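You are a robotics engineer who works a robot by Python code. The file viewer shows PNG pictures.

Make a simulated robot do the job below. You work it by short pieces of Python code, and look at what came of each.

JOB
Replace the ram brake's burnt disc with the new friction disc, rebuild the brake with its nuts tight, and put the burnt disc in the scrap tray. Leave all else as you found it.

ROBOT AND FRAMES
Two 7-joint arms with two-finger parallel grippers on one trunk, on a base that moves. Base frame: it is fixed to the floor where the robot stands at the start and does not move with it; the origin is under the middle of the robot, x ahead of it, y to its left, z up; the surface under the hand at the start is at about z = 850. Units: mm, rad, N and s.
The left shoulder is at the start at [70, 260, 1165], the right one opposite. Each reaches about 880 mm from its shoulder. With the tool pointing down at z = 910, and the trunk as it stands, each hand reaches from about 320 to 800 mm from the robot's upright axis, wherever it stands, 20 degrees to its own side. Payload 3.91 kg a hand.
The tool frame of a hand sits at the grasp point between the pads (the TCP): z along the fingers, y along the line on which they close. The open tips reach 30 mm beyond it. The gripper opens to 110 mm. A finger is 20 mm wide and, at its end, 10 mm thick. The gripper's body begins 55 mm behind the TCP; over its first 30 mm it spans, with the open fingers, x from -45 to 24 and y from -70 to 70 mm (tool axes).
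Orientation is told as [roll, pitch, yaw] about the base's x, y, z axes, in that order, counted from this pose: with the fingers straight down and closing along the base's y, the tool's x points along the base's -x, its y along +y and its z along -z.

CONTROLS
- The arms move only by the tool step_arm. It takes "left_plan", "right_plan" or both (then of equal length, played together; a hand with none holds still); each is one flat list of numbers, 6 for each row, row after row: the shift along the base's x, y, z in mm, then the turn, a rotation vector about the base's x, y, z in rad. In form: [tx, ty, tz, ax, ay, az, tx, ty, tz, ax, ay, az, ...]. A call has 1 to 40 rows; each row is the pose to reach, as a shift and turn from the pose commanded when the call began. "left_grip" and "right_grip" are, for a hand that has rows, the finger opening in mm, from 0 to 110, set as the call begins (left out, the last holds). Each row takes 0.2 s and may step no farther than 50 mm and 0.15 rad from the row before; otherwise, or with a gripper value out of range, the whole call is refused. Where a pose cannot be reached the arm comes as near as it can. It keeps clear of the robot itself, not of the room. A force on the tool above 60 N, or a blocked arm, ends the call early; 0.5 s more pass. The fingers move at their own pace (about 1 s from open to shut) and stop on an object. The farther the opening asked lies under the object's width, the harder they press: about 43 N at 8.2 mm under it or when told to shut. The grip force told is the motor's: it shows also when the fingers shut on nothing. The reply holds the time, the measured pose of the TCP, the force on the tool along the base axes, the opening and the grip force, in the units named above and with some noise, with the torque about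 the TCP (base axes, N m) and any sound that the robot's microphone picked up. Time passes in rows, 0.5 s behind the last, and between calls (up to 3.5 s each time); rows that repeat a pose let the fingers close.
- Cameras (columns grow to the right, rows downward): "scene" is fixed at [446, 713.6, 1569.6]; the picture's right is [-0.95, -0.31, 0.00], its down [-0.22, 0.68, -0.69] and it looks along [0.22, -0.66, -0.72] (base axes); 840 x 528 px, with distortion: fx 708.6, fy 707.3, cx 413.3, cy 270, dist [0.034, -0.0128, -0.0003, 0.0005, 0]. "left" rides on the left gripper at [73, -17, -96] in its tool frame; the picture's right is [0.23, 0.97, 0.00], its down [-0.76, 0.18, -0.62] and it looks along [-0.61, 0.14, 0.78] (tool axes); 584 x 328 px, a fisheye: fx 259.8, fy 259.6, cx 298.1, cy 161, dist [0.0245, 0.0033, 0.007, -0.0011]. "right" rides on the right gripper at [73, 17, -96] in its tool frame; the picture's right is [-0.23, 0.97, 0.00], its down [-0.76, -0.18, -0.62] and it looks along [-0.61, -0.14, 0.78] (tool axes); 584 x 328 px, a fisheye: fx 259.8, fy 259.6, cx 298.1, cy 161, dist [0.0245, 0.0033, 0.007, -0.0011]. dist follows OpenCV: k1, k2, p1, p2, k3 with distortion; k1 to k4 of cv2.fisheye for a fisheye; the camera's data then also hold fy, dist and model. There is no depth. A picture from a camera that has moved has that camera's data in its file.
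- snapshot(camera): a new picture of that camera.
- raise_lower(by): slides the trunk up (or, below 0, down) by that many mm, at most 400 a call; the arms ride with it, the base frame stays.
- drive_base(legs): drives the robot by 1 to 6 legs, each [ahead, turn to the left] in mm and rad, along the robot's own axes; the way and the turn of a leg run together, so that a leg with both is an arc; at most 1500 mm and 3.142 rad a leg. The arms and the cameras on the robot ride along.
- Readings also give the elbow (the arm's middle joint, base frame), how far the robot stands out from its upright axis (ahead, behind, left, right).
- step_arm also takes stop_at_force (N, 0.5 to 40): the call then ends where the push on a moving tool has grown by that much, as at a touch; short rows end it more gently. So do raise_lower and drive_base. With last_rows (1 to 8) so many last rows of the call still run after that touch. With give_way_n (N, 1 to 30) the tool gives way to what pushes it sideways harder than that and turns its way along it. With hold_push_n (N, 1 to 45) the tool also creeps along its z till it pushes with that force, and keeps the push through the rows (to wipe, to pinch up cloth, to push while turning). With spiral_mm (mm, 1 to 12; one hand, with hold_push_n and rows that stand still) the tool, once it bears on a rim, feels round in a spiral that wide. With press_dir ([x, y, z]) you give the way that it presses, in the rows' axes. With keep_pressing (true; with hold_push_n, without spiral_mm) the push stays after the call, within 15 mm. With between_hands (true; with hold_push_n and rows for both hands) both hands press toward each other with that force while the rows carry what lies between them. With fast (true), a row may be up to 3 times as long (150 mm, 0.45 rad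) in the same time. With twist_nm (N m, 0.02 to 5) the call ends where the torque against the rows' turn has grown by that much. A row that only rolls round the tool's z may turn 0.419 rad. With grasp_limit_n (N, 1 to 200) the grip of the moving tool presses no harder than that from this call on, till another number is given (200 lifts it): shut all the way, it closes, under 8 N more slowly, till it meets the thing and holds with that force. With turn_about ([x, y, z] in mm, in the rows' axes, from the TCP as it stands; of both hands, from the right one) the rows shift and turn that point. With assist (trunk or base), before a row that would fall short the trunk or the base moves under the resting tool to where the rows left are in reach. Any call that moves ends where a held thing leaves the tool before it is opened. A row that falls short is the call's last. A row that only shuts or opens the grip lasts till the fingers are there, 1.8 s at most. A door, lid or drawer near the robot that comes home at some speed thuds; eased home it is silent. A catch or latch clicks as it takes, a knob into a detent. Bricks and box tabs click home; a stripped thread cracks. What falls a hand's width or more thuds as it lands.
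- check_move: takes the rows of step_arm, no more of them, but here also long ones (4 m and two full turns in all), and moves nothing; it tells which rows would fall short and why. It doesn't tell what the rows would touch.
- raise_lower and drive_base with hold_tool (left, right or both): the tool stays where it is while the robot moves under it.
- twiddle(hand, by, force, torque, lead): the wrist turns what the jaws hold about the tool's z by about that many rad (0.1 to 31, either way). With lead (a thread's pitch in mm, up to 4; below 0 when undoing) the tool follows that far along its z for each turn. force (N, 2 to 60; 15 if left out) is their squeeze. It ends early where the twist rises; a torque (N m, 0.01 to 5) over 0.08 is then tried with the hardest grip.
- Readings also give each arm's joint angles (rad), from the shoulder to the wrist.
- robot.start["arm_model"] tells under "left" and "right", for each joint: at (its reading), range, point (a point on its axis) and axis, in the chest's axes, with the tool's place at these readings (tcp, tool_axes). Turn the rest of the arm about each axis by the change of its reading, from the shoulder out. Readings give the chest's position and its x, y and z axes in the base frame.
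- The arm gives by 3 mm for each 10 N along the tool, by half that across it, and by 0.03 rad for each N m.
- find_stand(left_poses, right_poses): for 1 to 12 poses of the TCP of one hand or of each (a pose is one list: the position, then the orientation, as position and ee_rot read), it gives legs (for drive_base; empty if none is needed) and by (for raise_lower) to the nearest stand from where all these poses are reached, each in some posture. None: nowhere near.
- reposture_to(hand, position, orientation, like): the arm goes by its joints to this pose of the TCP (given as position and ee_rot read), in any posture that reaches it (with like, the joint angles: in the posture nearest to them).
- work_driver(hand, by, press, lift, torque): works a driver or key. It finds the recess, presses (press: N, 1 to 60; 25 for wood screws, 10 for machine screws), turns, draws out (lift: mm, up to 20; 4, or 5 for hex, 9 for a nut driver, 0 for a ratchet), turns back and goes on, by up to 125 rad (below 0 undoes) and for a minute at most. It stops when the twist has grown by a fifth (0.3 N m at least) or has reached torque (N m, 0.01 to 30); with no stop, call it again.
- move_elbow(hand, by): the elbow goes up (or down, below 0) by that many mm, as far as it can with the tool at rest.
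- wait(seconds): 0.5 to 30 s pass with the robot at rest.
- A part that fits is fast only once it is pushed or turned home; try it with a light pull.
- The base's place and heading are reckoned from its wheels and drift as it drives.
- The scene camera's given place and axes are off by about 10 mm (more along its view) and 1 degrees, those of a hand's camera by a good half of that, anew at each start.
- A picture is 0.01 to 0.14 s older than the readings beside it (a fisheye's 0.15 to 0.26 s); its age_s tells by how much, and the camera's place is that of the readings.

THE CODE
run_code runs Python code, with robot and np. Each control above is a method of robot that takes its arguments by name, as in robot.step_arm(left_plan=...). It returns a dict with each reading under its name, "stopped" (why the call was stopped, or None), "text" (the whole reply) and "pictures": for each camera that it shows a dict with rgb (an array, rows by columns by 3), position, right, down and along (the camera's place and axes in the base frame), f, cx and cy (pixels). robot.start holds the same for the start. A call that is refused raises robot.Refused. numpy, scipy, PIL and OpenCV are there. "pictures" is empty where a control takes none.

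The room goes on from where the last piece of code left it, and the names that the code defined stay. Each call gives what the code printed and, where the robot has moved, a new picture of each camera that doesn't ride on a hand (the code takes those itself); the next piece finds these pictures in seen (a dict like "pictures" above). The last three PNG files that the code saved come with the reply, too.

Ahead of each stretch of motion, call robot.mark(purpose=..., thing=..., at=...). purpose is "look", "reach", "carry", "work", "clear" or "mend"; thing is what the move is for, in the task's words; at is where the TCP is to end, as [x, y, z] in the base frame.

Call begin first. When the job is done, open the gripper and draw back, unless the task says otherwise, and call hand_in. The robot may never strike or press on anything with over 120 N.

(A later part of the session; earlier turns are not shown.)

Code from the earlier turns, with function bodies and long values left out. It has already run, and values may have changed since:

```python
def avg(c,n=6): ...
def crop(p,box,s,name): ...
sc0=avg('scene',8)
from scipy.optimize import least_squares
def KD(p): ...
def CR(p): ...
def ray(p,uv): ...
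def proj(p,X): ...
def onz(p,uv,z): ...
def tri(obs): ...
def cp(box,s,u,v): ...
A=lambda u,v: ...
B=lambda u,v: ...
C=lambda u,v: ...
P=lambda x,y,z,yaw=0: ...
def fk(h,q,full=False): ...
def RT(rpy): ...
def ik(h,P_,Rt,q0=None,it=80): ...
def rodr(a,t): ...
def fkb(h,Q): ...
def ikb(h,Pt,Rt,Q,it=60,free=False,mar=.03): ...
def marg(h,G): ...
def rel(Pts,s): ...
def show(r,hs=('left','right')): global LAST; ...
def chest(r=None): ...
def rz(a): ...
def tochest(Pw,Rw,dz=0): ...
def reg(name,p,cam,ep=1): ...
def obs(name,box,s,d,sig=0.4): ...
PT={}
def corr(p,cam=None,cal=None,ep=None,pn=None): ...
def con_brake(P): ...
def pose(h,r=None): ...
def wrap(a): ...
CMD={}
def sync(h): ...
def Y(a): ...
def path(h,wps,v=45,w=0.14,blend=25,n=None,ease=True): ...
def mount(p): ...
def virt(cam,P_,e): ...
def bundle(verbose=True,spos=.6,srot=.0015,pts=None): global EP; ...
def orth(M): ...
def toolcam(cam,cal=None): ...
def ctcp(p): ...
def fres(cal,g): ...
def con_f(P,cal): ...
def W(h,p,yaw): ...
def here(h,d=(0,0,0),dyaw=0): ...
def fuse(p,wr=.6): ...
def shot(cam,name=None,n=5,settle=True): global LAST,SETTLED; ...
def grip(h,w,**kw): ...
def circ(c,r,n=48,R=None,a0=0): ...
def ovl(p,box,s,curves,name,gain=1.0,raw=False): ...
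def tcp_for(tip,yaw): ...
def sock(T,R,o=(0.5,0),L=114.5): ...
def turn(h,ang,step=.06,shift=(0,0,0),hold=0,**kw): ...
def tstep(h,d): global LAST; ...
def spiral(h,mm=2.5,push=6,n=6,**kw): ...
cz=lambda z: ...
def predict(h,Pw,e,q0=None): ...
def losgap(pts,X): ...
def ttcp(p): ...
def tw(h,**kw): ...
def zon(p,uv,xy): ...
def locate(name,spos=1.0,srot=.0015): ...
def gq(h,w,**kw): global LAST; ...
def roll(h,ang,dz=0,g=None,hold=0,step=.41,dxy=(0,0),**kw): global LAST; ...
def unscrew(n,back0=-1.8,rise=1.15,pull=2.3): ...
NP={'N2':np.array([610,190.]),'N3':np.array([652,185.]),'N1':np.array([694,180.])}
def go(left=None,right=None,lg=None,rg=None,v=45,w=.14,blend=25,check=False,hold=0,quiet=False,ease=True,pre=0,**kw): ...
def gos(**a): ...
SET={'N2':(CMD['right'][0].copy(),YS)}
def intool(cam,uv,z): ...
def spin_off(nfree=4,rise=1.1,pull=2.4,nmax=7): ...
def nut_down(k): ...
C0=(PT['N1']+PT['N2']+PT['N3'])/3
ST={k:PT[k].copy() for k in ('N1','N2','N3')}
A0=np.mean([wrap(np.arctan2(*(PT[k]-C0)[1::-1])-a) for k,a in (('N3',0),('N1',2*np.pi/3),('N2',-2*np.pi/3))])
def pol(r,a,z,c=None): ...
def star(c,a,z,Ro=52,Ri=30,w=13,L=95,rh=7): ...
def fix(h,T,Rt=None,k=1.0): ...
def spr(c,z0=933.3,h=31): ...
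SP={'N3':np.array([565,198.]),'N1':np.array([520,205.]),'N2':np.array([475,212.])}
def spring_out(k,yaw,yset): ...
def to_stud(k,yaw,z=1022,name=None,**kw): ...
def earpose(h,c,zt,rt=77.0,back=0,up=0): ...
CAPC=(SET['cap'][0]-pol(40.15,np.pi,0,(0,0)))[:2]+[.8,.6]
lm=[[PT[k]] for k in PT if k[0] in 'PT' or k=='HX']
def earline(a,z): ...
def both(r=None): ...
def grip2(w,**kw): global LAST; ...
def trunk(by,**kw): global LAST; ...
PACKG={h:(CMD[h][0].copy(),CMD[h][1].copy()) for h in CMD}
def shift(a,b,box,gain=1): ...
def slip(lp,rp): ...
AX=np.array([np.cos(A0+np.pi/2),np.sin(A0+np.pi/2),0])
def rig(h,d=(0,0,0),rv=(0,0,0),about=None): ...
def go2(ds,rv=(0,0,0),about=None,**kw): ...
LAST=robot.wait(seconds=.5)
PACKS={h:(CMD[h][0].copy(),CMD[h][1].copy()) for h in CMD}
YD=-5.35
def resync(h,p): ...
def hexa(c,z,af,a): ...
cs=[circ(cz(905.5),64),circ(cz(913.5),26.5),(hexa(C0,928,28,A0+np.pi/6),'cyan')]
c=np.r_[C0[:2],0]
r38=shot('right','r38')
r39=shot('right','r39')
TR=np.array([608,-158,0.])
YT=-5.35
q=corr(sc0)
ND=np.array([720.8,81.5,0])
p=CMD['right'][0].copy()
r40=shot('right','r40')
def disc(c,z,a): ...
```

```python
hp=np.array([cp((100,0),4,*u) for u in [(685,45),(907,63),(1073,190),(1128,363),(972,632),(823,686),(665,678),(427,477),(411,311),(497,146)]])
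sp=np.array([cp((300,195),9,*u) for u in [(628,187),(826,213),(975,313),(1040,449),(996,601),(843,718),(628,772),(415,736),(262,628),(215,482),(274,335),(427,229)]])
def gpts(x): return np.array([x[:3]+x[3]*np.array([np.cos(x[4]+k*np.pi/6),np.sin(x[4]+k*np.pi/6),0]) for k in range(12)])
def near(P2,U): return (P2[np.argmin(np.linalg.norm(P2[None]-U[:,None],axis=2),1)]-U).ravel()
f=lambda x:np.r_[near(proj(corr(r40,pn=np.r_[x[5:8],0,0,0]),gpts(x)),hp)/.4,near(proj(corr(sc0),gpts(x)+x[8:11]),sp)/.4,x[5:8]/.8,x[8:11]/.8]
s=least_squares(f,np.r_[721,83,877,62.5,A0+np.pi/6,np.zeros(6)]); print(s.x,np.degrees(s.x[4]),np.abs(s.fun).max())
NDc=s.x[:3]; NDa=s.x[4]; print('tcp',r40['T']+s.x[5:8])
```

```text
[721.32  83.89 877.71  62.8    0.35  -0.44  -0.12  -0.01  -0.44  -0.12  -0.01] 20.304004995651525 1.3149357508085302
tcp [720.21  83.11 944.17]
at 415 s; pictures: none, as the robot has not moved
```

```python
t=np.array([721.5,83.2,0])
go(right=[(t+[0,0,925],Y(YT)),(t+[0,0,909.2],Y(YT))],v=5,blend=2,stop_at_force=4,ease=False)
r41=shot('right'); print(r41['T'])
ovl(r41,(100,0,480,240),3,disc(NDc,NDc[2],NDa),'a.png',1.0)
if abs(r41['T'][2]-909)<1.6 and np.linalg.norm(r41['T'][:2]-NDc[:2])<2:
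    gq('right',0)
    robot.mark(purpose='carry',thing='new friction disc onto the shaft',at=[575.8,362.2,936.5])
    r=go(right=[here('right',(0,0,24))],v=4,stop_at_force=12,ease=False)
    r42=shot('right'); print(r42['T']); ovl(r42,(100,0,480,240),4,disc(r42['T'],r42['T'][2]-31.2,NDa),'b.png',1.0)
```

```text
right [720.8, 82.9, 909.4] [0.001, -0.001, 0.932] F [0.4, -0.3, 0.3] T [-0.01, 0.0, -0.05] w 68.5 0.1 q [1.508, 0.476, -1.969, 1.421, -1.138, 0.007, 1.546]
  meas-cmd [-0.7 -0.3  0.2] [ 1. -1. -1.]
[720.81  83.1  909.5 ]
  grip 51.2 42.7 F [-0.7, 0.2, 1.5] T [-0.13, 0.0, -0.07]  t 418.4
right [719.2, 83.4, 934.7] [0.001, -0.003, 0.932] F [-0.2, 0.1, -4.9] T [0.01, -0.01, -0.02] w 51.2 42.9 q [1.548, 0.49, -1.946, 1.459, -1.182, 0.023, 1.566]
  meas-cmd [-2.3  0.2  1.5] [ 1. -3. -1.]
[720.21  83.15 934.1 ]
at 421 s; pictures: scene, a.png, b.png
```

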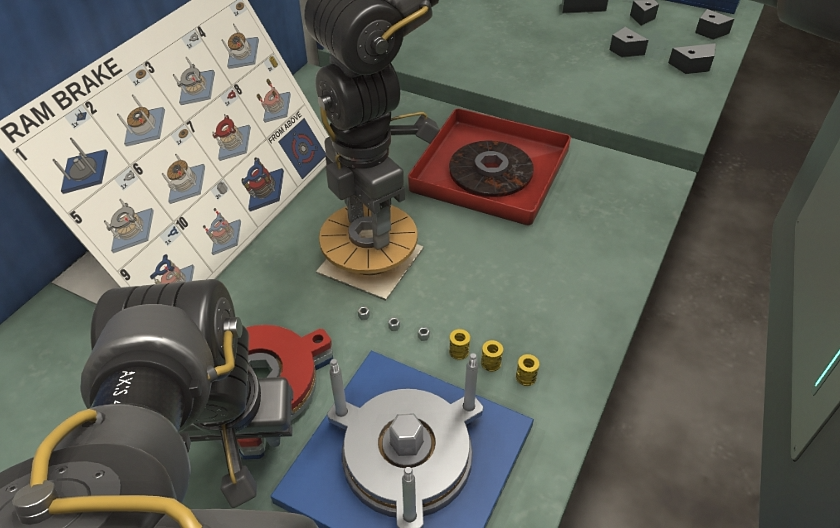

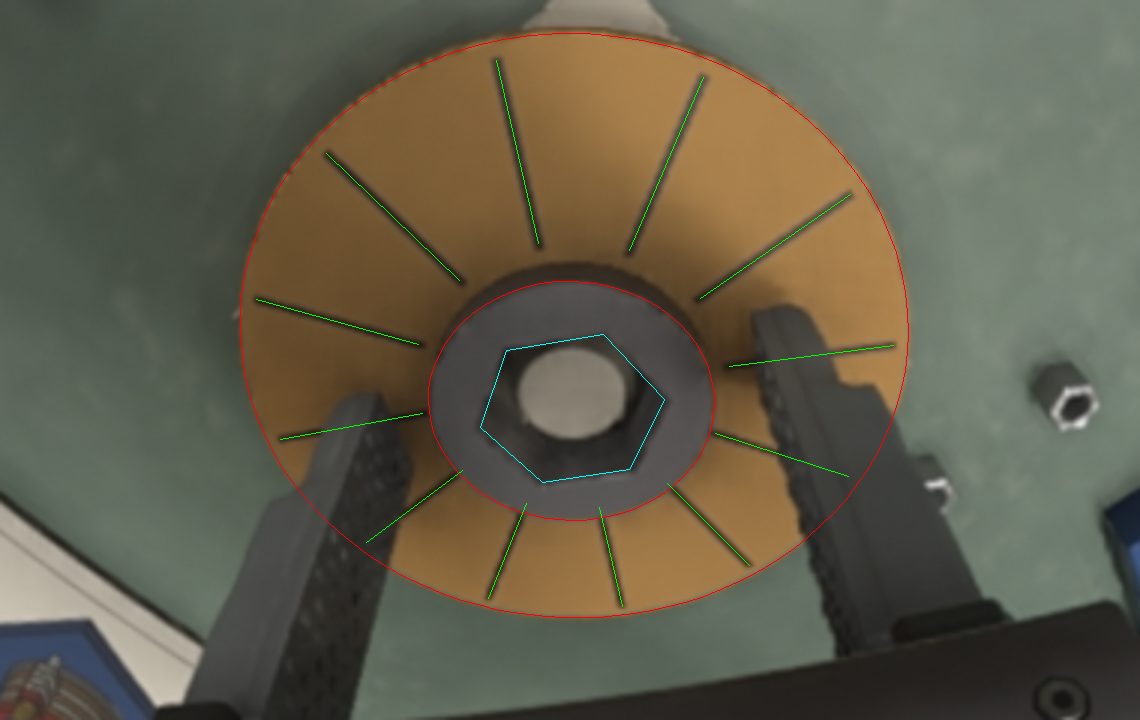

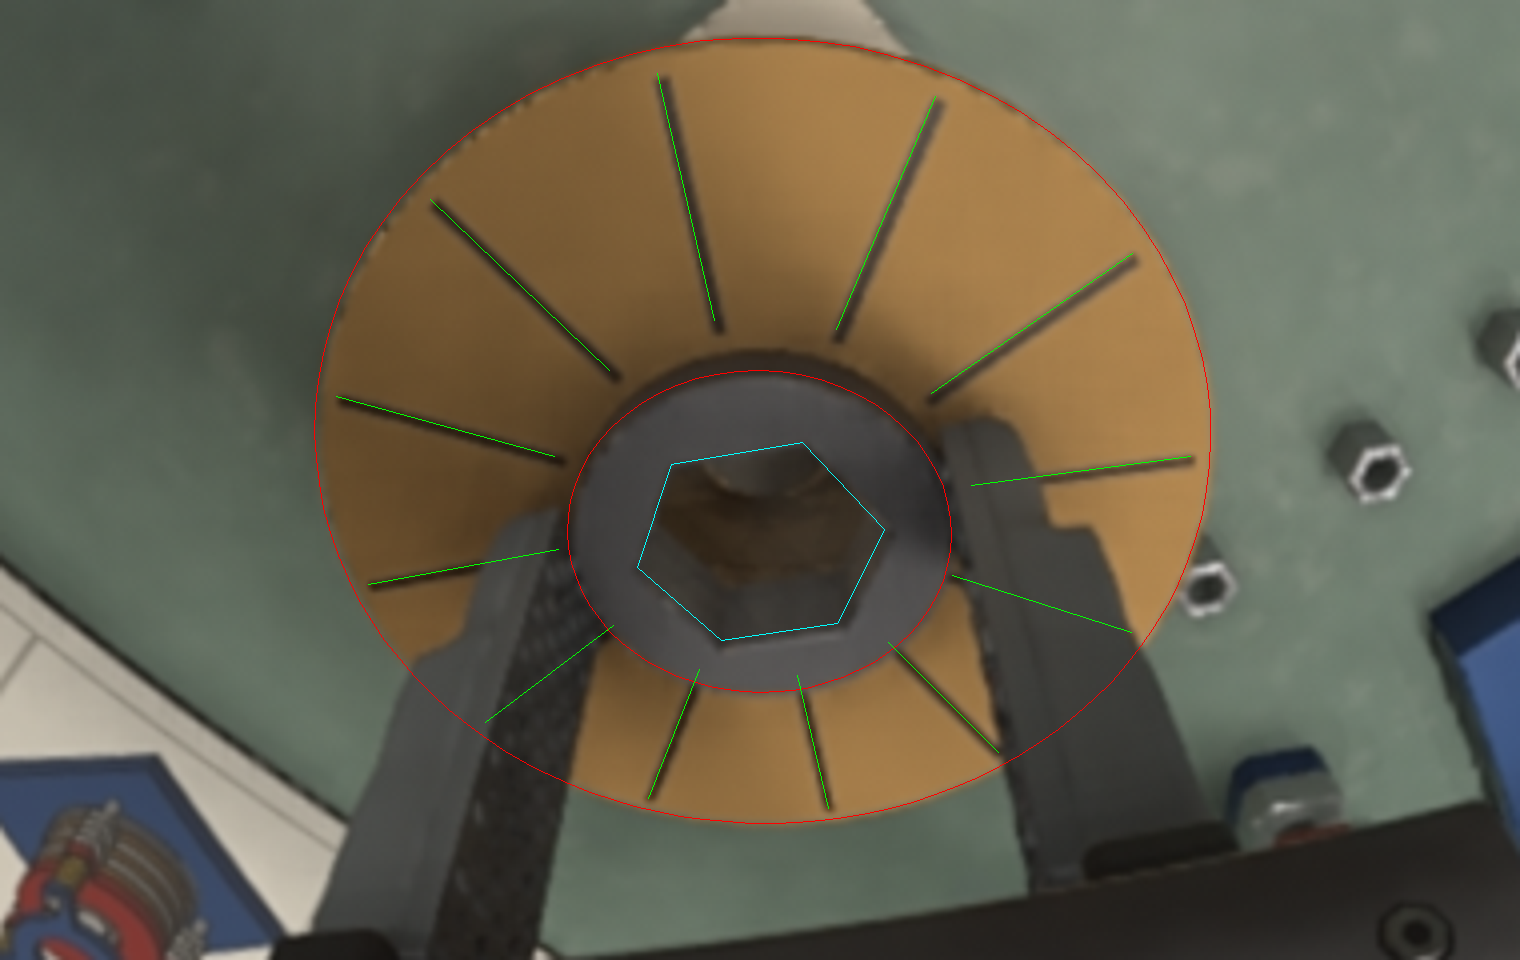

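```python
print(PACKG,PACKS,SET,NP,SP,CAPC,AX,ST)
p=shot('scene',settle=False); crop(p,(0,0,840,528),1.5,'s.png')
```

```text
{'left': (array([546.68, 441.71, 937.49]), array([ 0.  , -0.26, -1.22])), 'right': (array([521.51, 297.16, 937.49]), array([ 0.  , -0.26, -5.41]))} {'left': (array([742.71, 401.84, 887.79]), array([-0.  , -0.26, -1.22])), 'right': (array([716.34, 256.39, 888.49]), array([ 0.  , -0.26, -5.41]))} {'N2': (array([610. , 190. , 880.4]), -2.75), 'N3': (array([652.  , 185.  , 882.72]), -2.75), 'N1': (array([694.  , 180.  , 879.81]), -2.75), 'cap': (array([732.1 , 328.09, 880.55]), np.float64(-1.7431482388336563)), 'SN3': (array([561.77, 198.52, 889.73]), np.float64(-3.313944565628553)), 'SN1': (array([520.9 , 203.51, 891.45]), np.float64(-3.313944565628553)), 'SN2': (array([474.81, 211.25, 890.22]), np.float64(-3.313944565628553))} {'N2': array([610., 190.]), 'N3': array([652., 185.]), 'N1': array([694., 180.])} {'N3': array([565., 198.]), 'N1': array([520., 205.]), 'N2': array([475., 212.])} [772.45 321.8 ] [0.17 0.99 0.  ] {'N1': array([548.26, 437.34, 987.14]), 'N2': array([524.66, 300.8 , 987.05]), 'N3': array([654.56, 348.37, 987.09])}
at 421 s; pictures: s.png
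```

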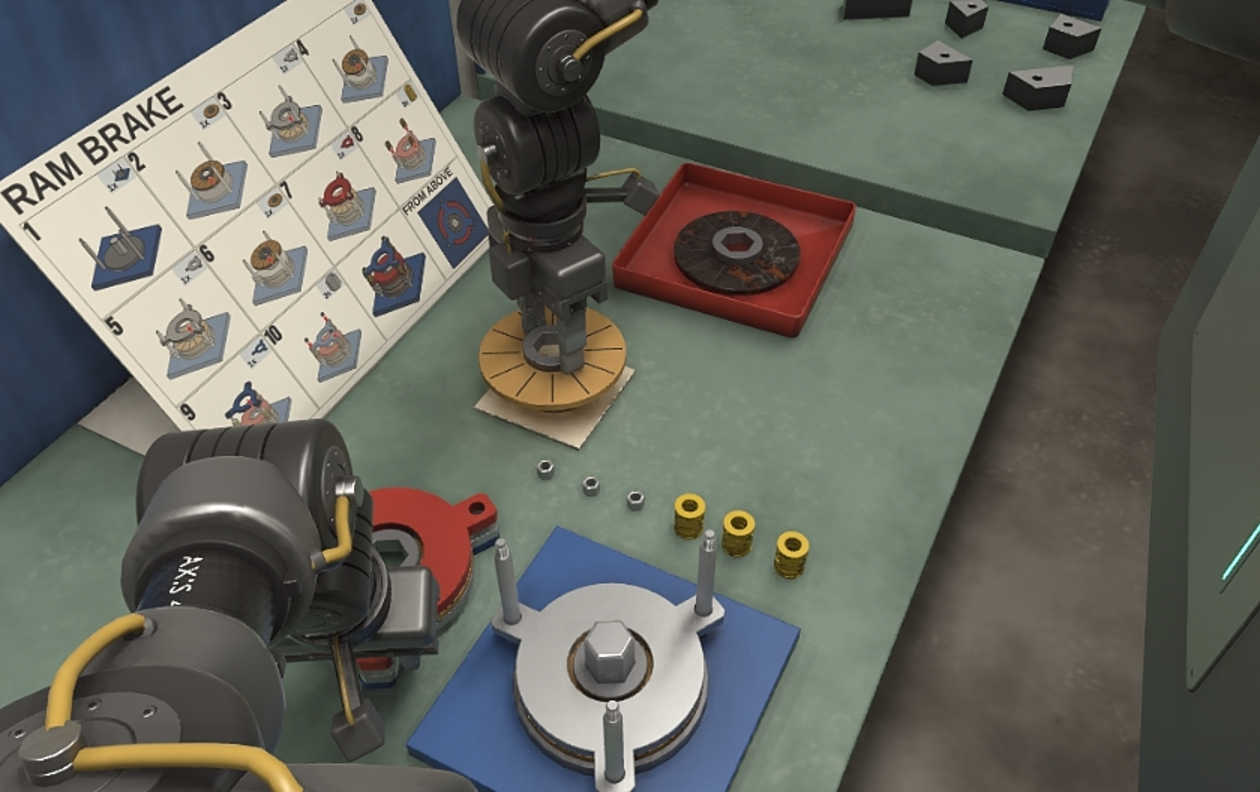

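```python
tgt=np.r_[C0[:2]-[0.3,0.5],0]
robot.mark(purpose='carry',thing='new friction disc onto the shaft',at=[float(tgt[0]),float(tgt[1]),936.6])
y=CMD['right'][1][2]
wp=[(np.array([715,95,990.]),Y(y)),(np.array([650,220,1052.]),Y(y)),(tgt+[0,0,1052],Y(y)),(tgt+[0,0,974],Y(y))]
gos(right=wp,blend=18,v=40)
p=shot('right','nd1'); print(p['T'],p['off'],p['w'])
crop(p,(0,0,584,328),2,'a.png')
```

```text
13 rows: every row is in reach
right [574.7, 362.8, 972.2] [0.001, -0.003, 0.932] F [-0.5, 0.1, -4.6] T [0.04, 0.0, -0.03] w 51.2 43.1 q [1.674, -0.098, -1.967, 1.81, -1.15, 0.003, 2.477]
  meas-cmd [-0.83  1.13 -1.8 ] [ 1. -3. -1.]
[574.98 362.38 971.7 ] [-0.55  0.71 -2.3 ] 51.2
at 424 s; pictures: scene, a.png
```

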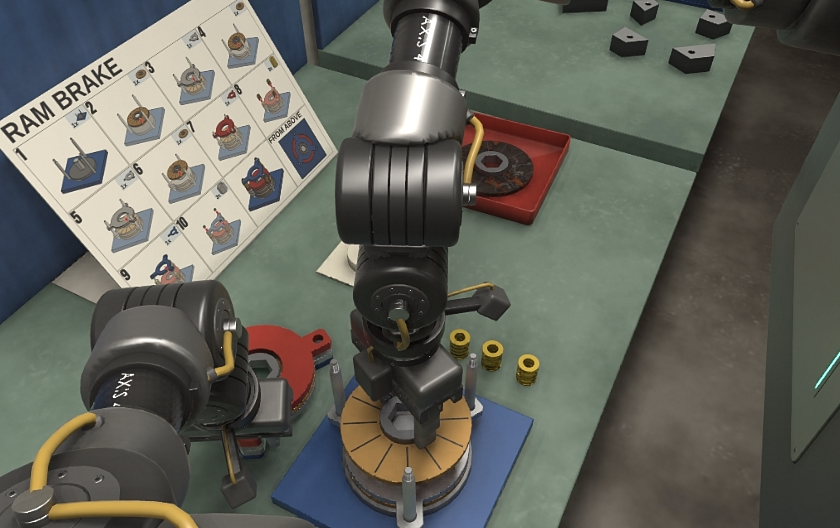

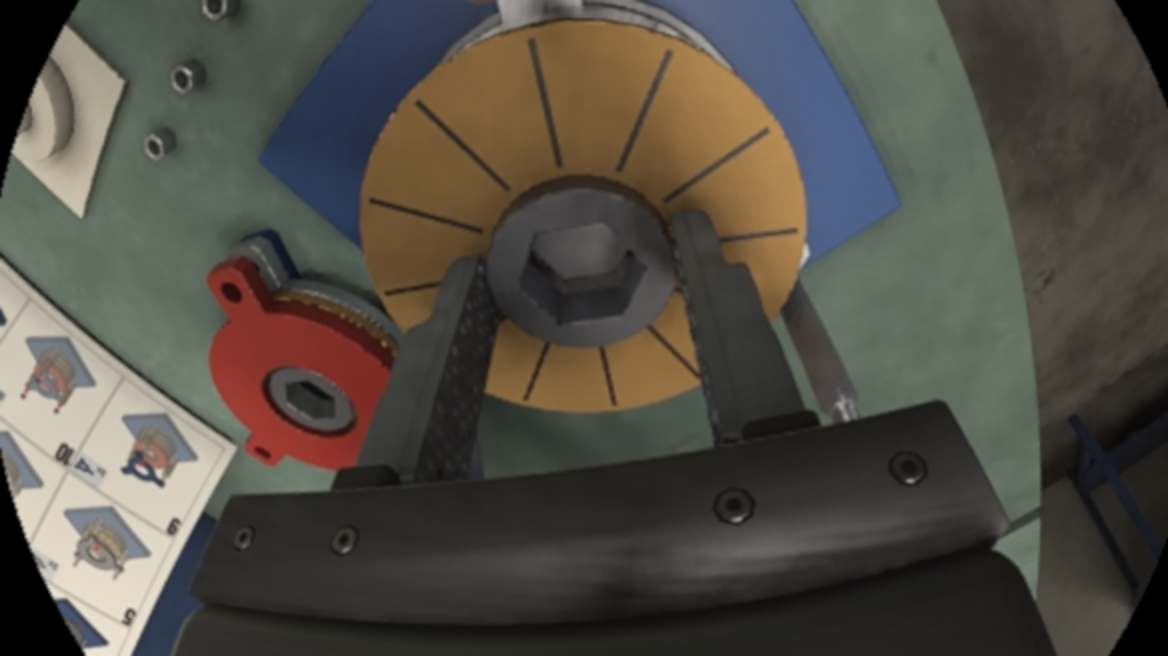

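```python
print(PT['HX'])
T=p['T']; c=T[:2]+[0.3,0.5]
cur=[(hexa(C0,928,30,A0+np.pi/6),'cyan'),(hexa(c,T[2]-39.2,31,A0+np.pi/6),'yellow'),(hexa(c,T[2]-31.2+10,31,A0+np.pi/6),'red'),(circ(np.r_[c,T[2]-31.2],66),'red')]+[([PT[k]],'lime') for k in ('PNR','PFR','T1','T2','T3')]
try:
    ovl(p,(240,80,345,180),8,cur,'a.png',gain=1.5)
    ovl(p,(100,0,500,230),3,cur,'b.png',gain=1.2)
except Exception as e: print(e)
crop(p,(240,80,345,180),8,'c.png')
```

```text
[575.97 362.08 928.88]
at 424 s; pictures: a.png, b.png, c.png
```

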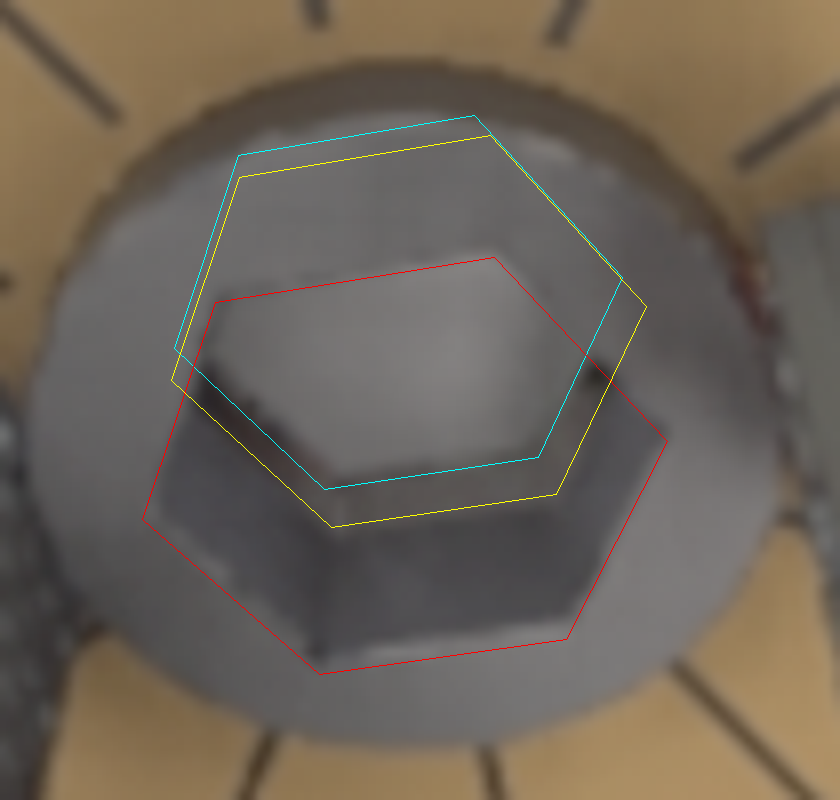

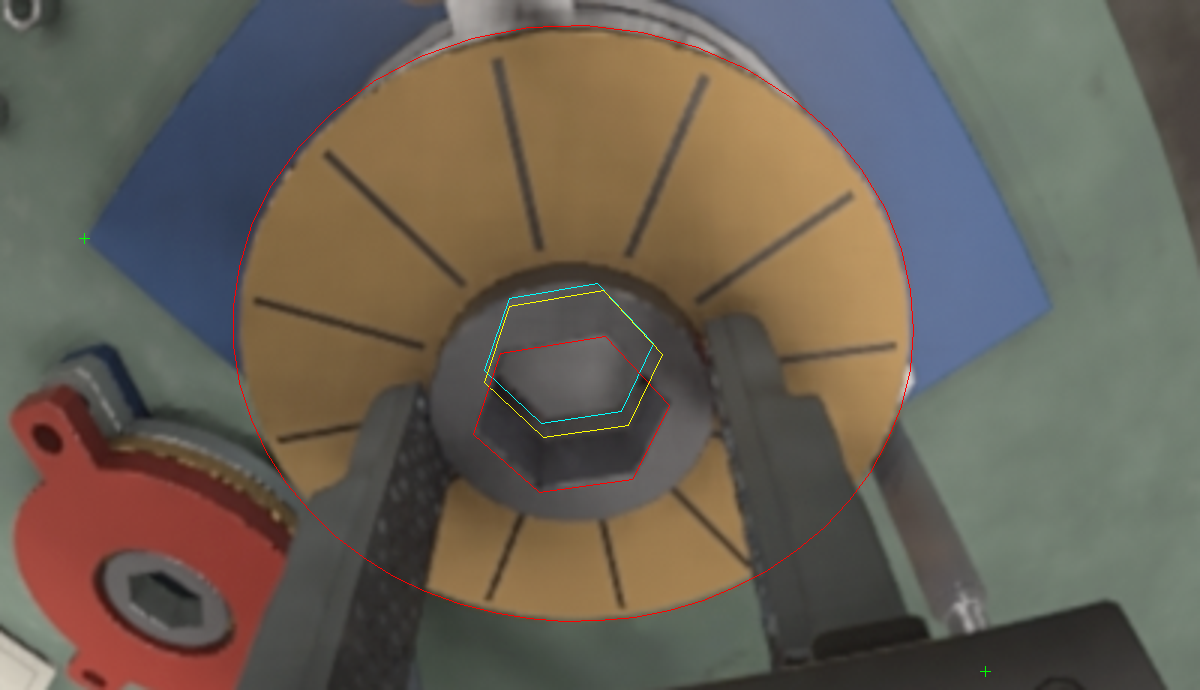

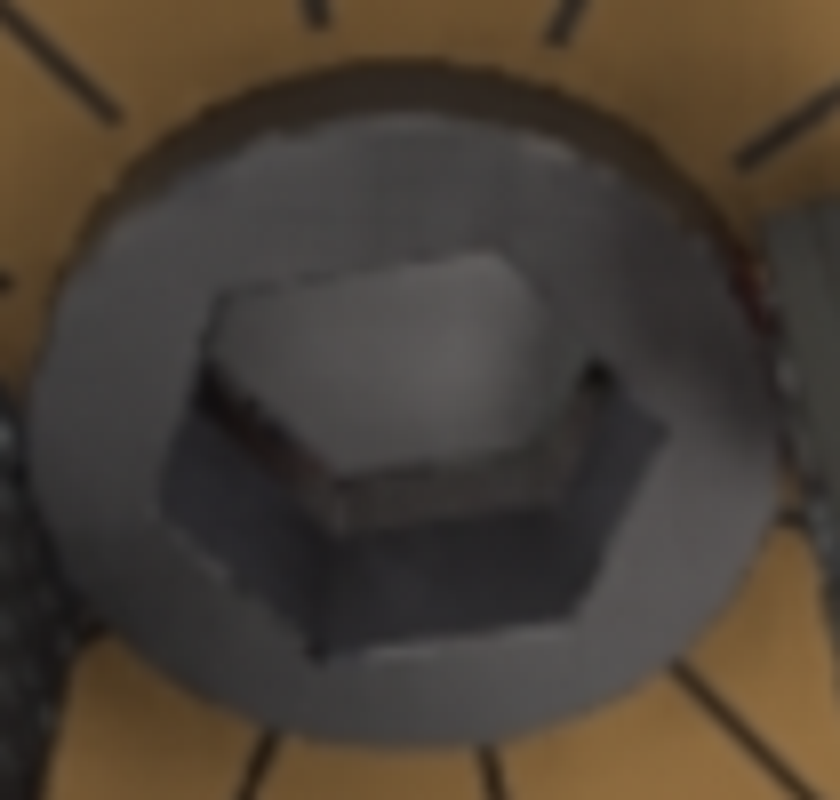

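```python
t=CMD['right'][0].copy(); t[:2]+=[0.2,-0.2]
r=go(right=[(np.r_[t[:2],935.6],Y(y))],v=4,stop_at_force=6,ease=False); both()
```

```text
STOPPED: stopped in row 10 (right hand): the force on the tool changed by as much as was asked; the commanded pose now lies on the row's line, as far along as the tool got
right [574.9, 361.5, 940.0] [0.0, -0.001, 0.932] F [2.6, -1.8, -4.5] T [-0.06, -0.02, 0.02] w 51.2 43.4 q [1.604, -0.11, -2.009, 1.761, -1.131, -0.052, 2.442]
   left [742.1, 399.8, 895.2] [0.008, -0.265, -1.207] F [-0.7, -0.9, -0.1] T [0.03, 0.01, 0.01] w 38.0 0.1
   right [574.9, 361.5, 940.0] [0.0, -0.001, 0.932] F [2.6, -1.8, -4.5] T [-0.06, -0.02, 0.02] w 51.2 43.4
   chest [168.1, 363.9, 1308.6] [-818.0, 122.0] stopped in row 10 (right hand): the force on the tool changed by as much as was asked; the commanded pose now lies on the row's line, as far along as the tool got  t 427.0
at 427 s; pictures: scene
```

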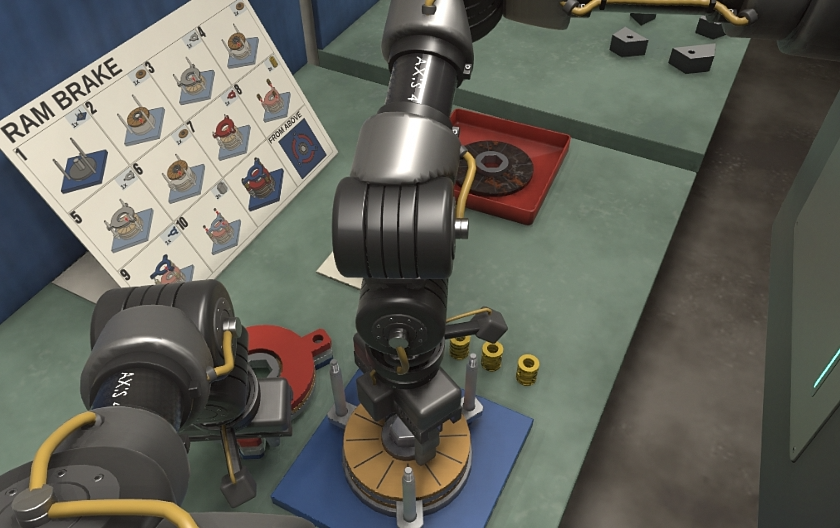

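```python
print(CMD['right'])
t=CMD['right'][0].copy(); t[:2]+=[0.4,-0.3]
r=go(right=[(np.r_[t[:2],935.3],Y(y))],v=2,stop_at_force=9,ease=False,hold=2); both()
```

```text
[array([575.7 , 361.49, 939.97]), array([ 0.  ,  0.  , -5.35])]
STOPPED: stopped in row 4 (right hand): the force on the tool changed by as much as was asked; the commanded pose now lies on the row's line, as far along as the tool got
right [575.1, 361.5, 940.1] [0.001, -0.001, 0.932] F [0.2, 0.0, -4.7] T [0.01, -0.03, 0.03] w 51.2 43.1 q [1.602, -0.108, -2.007, 1.759, -1.131, -0.051, 2.436]
   left [741.7, 400.1, 895.5] [0.008, -0.265, -1.207] F [-0.1, -0.8, 0.2] T [0.0, 0.0, -0.01] w 38.0 0.1
   right [575.1, 361.5, 940.1] [0.001, -0.001, 0.932] F [0.2, 0.0, -4.7] T [0.01, -0.03, 0.03] w 51.2 43.1
   chest [167.5, 364.3, 1308.5] [-818.0, 122.0] stopped in row 4 (right hand): the force on the tool changed by as much as was asked; the commanded pose now lies on the row's line, as far along as the tool got  t 428.2
at 428 s; pictures: scene
```

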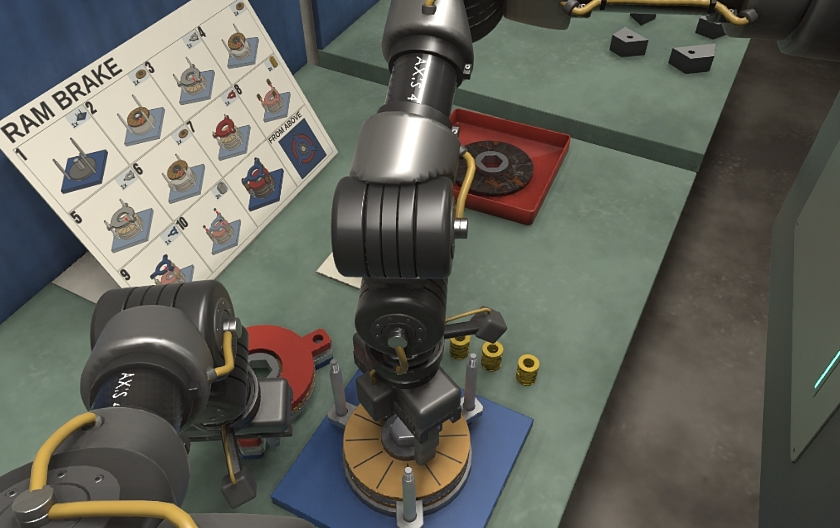

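```python
p=shot('right','nd2'); print(p['T'],p['off'],LAST['right_force'])
T=p['T']; c=T[:2]+[0.3,0.5]
cur=[(hexa(C0,928,29,A0+np.pi/6),'cyan'),(circ(np.r_[c,T[2]-31.2],65),'red'),(circ(np.r_[C0[:2],897.5],66),'yellow')]+[([PT[k]],'lime') for k in ('PNR','PFR','T1','T2','T3')]
ovl(p,(100,0,500,230),3,cur,'b.png',gain=1.2)
s=shot('scene','nd2s')
cur=[(circ(np.r_[C0[:2],z],65),col) for z,col in ((905.5,'red'),(897.5,'yellow'))]
a=ovl(s,(330,380,490,528),6,cur,'a.png',gain=1.2)
crop(s,(330,380,490,528),6,'c.png')
```

```text
[575.44 361.39 939.26] [-0.26 -0.11 -0.71] [0.4, 0.0, -4.7]
at 429 s; pictures: scene, b.png, a.png, c.png
```

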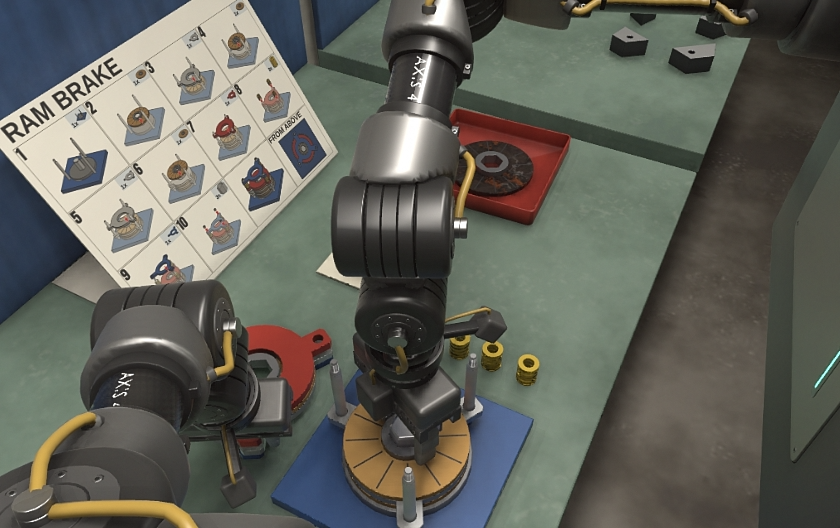

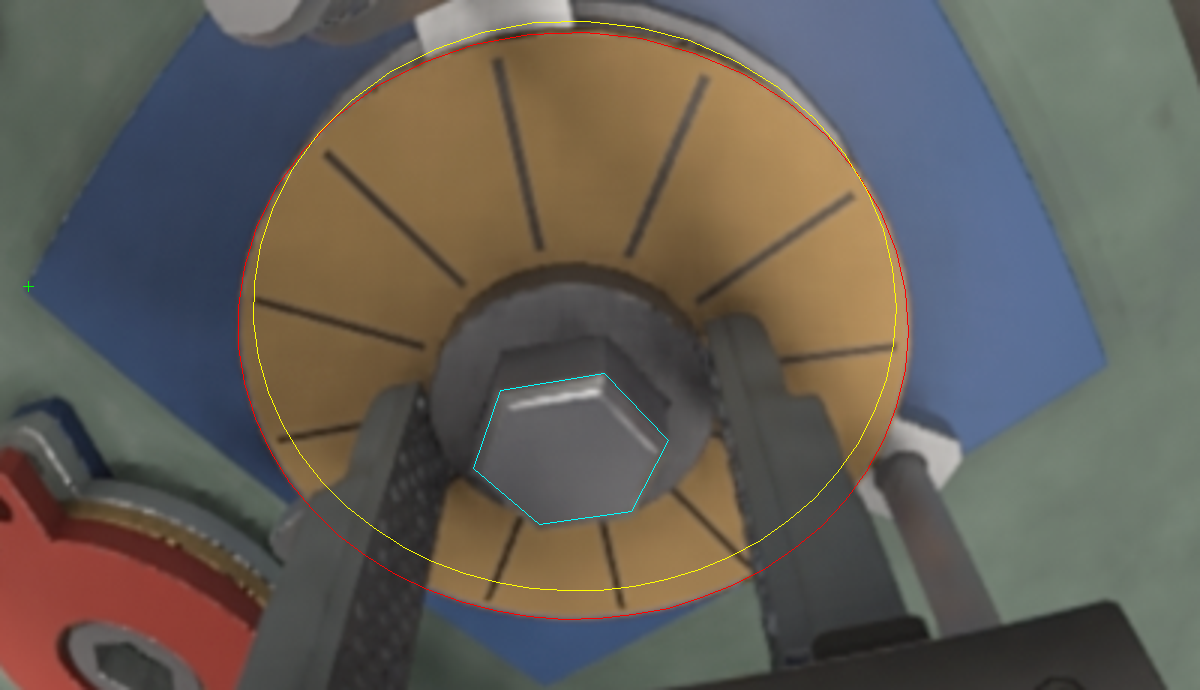

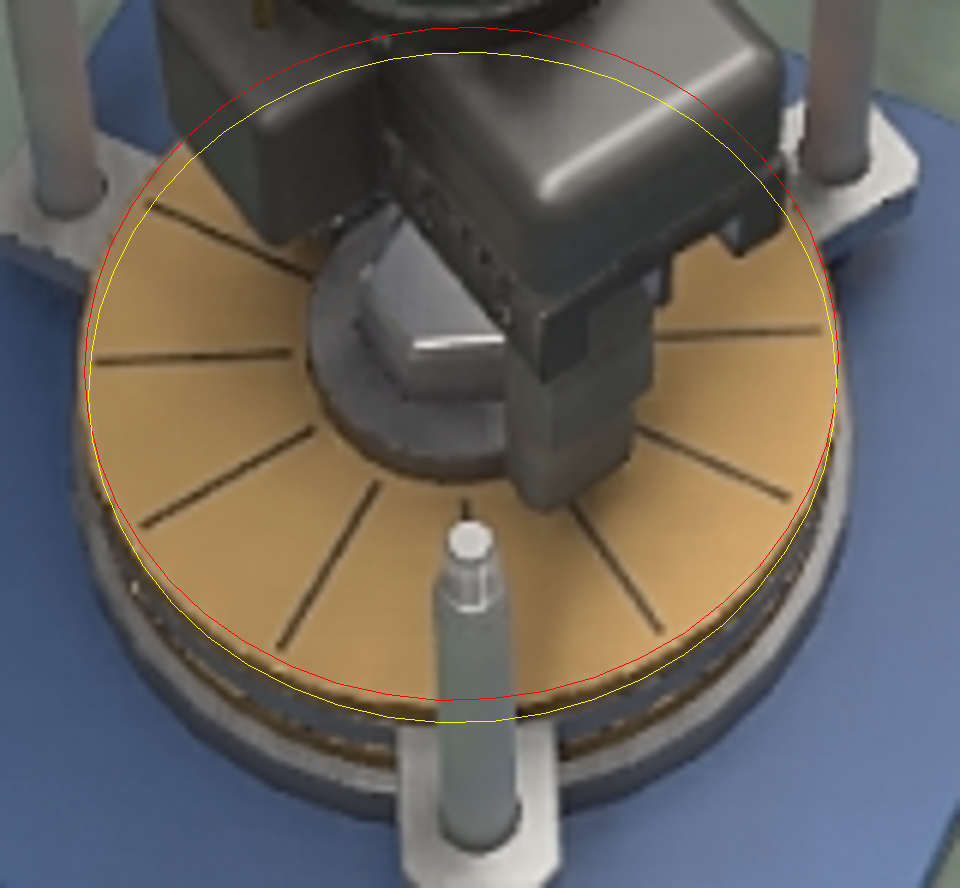

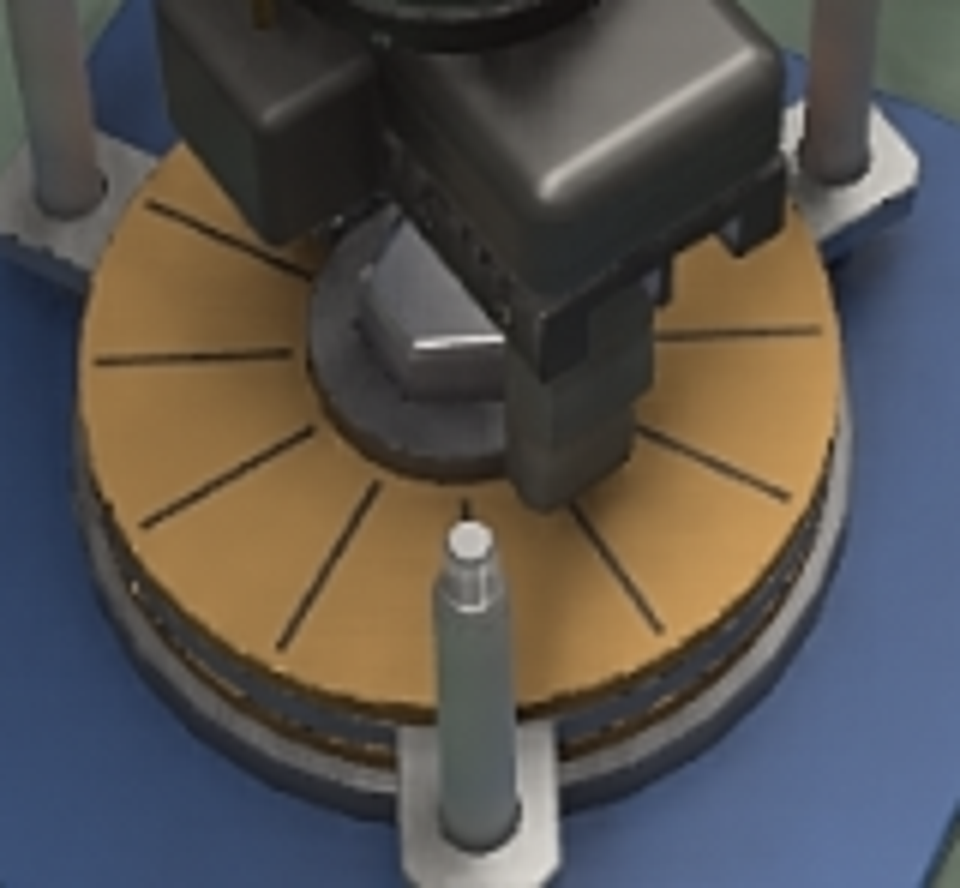

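```python
r=go(right=[here('right',(0,0,-2.2))],v=2,hold=2,ease=False); both()
```

```text
right [575.4, 361.5, 937.5] [-0.002, -0.003, 0.932] F [-1.7, -0.5, 3.2] T [-0.15, -0.17, -0.04] w 51.2 43.1 q [1.6, -0.108, -2.009, 1.756, -1.131, -0.052, 2.435]
  meas-cmd [-0.3   0.01 -0.27] [-2. -3. -1.]
   left [740.8, 400.5, 895.3] [0.008, -0.265, -1.207] F [0.7, -0.3, 0.2] T [0.01, -0.01, 0.01] w 38.0 0.1
   right [575.4, 361.5, 937.5] [-0.002, -0.003, 0.932] F [-1.7, -0.5, 3.2] T [-0.15, -0.17, -0.04] w 51.2 43.1
   chest [165.3, 365.6, 1307.7] [-818.0, 122.0]  ['left_mean force: [0.26, -0.33, 0.05]', 'right_mean force: [-1.15, -0.59, 2.83]'] t 429.6
at 430 s; pictures: scene
```

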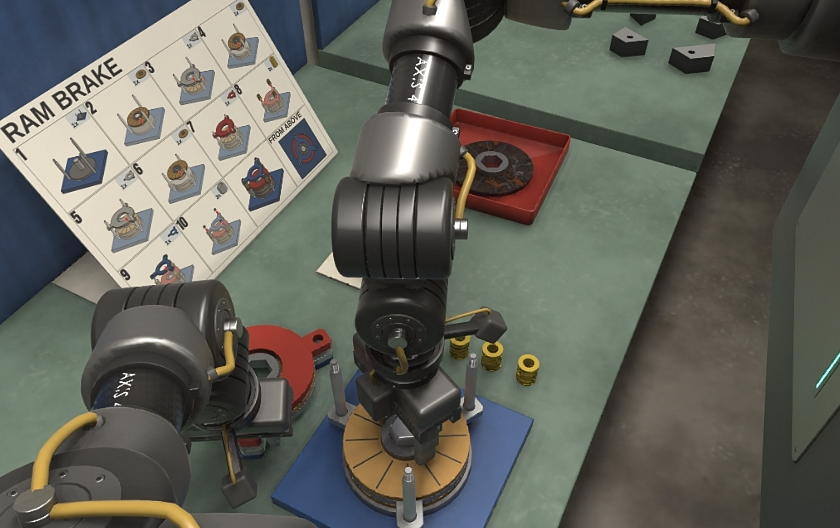

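```python
robot.mark(purpose='clear',thing='new friction disc',at=[575.7,361.5,1030])
gq('right',64)
ep,ee=earpose('right',CAPC,864.5); print(ep,ee)
robot.mark(purpose='reach',thing='brake plates (pressure plate, top disc, steel plate)',at=[float(a) for a in ep])
p0=CMD['right'][0].copy()
wp=[(p0*[1,1,0]+[0,0,1045],Y(y)),(np.array([690,270,1040.]),np.array([0,-.2,ee[2]])),(ep+[0,0,45],ee)]
gos(right=wp,blend=18,v=42)
p=shot('right','rg1'); print(p['T'],p['off'])
crop(p,(0,0,584,328),2,'a.png')
pl_=shot('left','lg1'); print(pl_['T'],pl_['off'])
crop(pl_,(0,0,584,328),2,'b.png')
```

```text
grip 64.5 0.1 F [-0.7, 0.1, 0.1] T [0.0, 0.03, -0.01]  t 431.8
[718.14 256.79 893.49] [ 0.   -0.26 -5.41]
11 rows: every row is in reach
right [718.0, 257.8, 939.0] [0.0, -0.265, 0.877] F [0.2, 0.4, 0.6] T [0.01, 0.01, 0.02] w 64.5 0.2 q [1.59, 0.272, -2.005, 1.614, -0.897, -0.105, 1.97]
  meas-cmd [-0.14  1.01  0.51] [ 0. -5.  2.]
[718.54 258.11 938.29] [ 0.39  1.32 -0.2 ]
[741.1  400.56 895.53] [-1.61 -1.28  7.74]
at 435 s; pictures: scene, a.png, b.png
```

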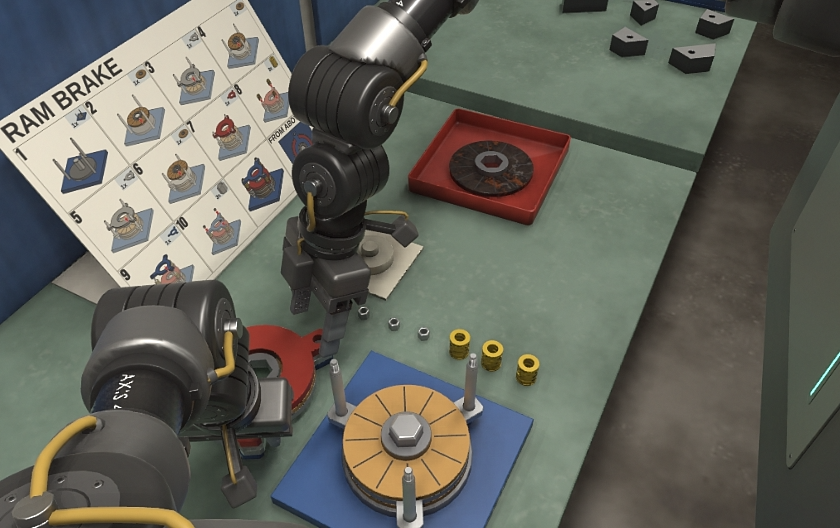

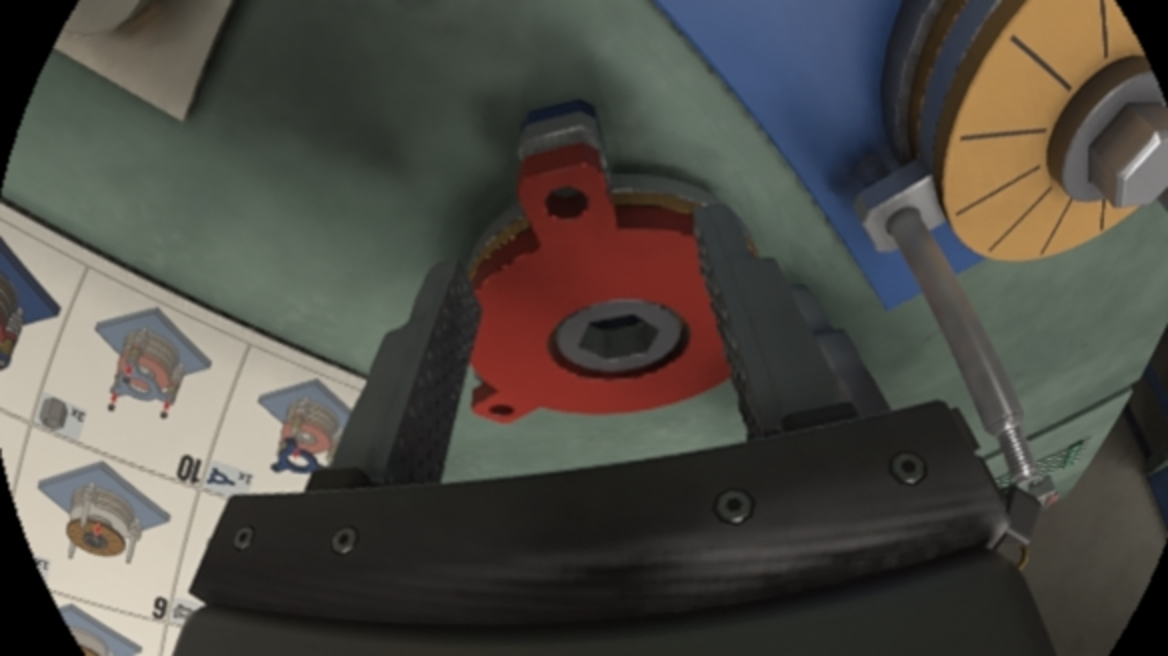

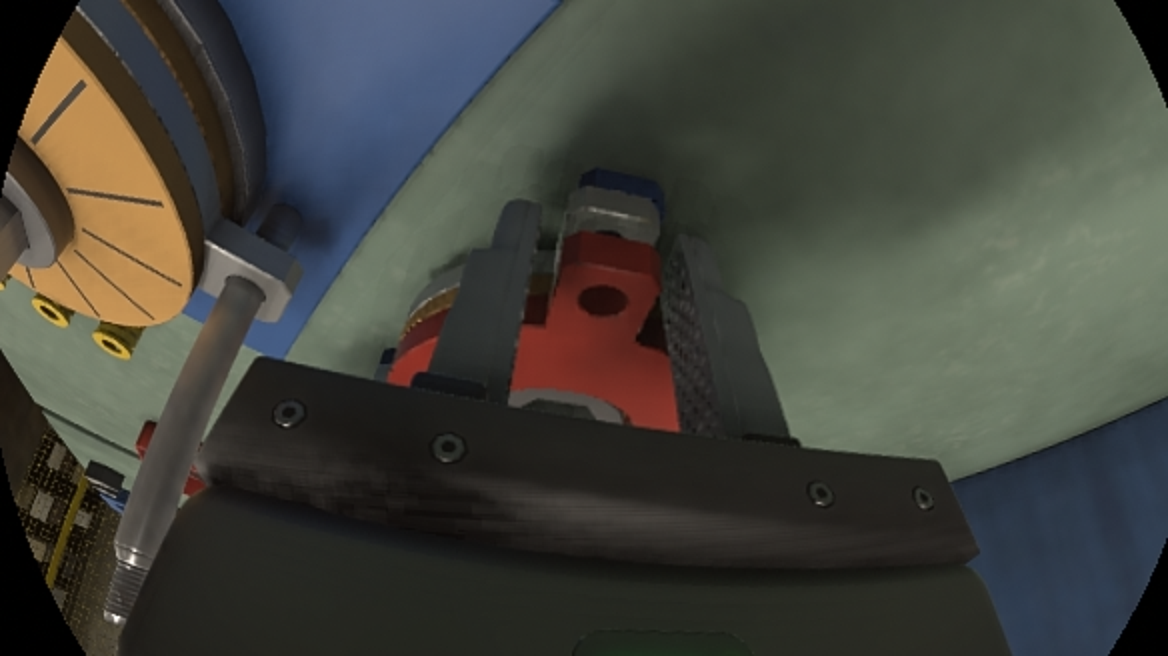

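```python
def packc(c,a,zb):
    o=[]
    for z,col in ((zb+30,'yellow'),(zb,'cyan')):
        o+=[((x[0] if isinstance(x,tuple) else x),col) for x in star(c,a,z,66,29,26,92.5,6.5)]
    return o
cur=packc(CAPC,A0+0.005,860.5)
ovl(p,(200,30,420,220),5,cur,'a.png',gain=1.5)
ovl(pl_,(190,60,410,230),5,cur,'b.png',gain=1.5)
```

```text
at 435 s; pictures: a.png, b.png
```

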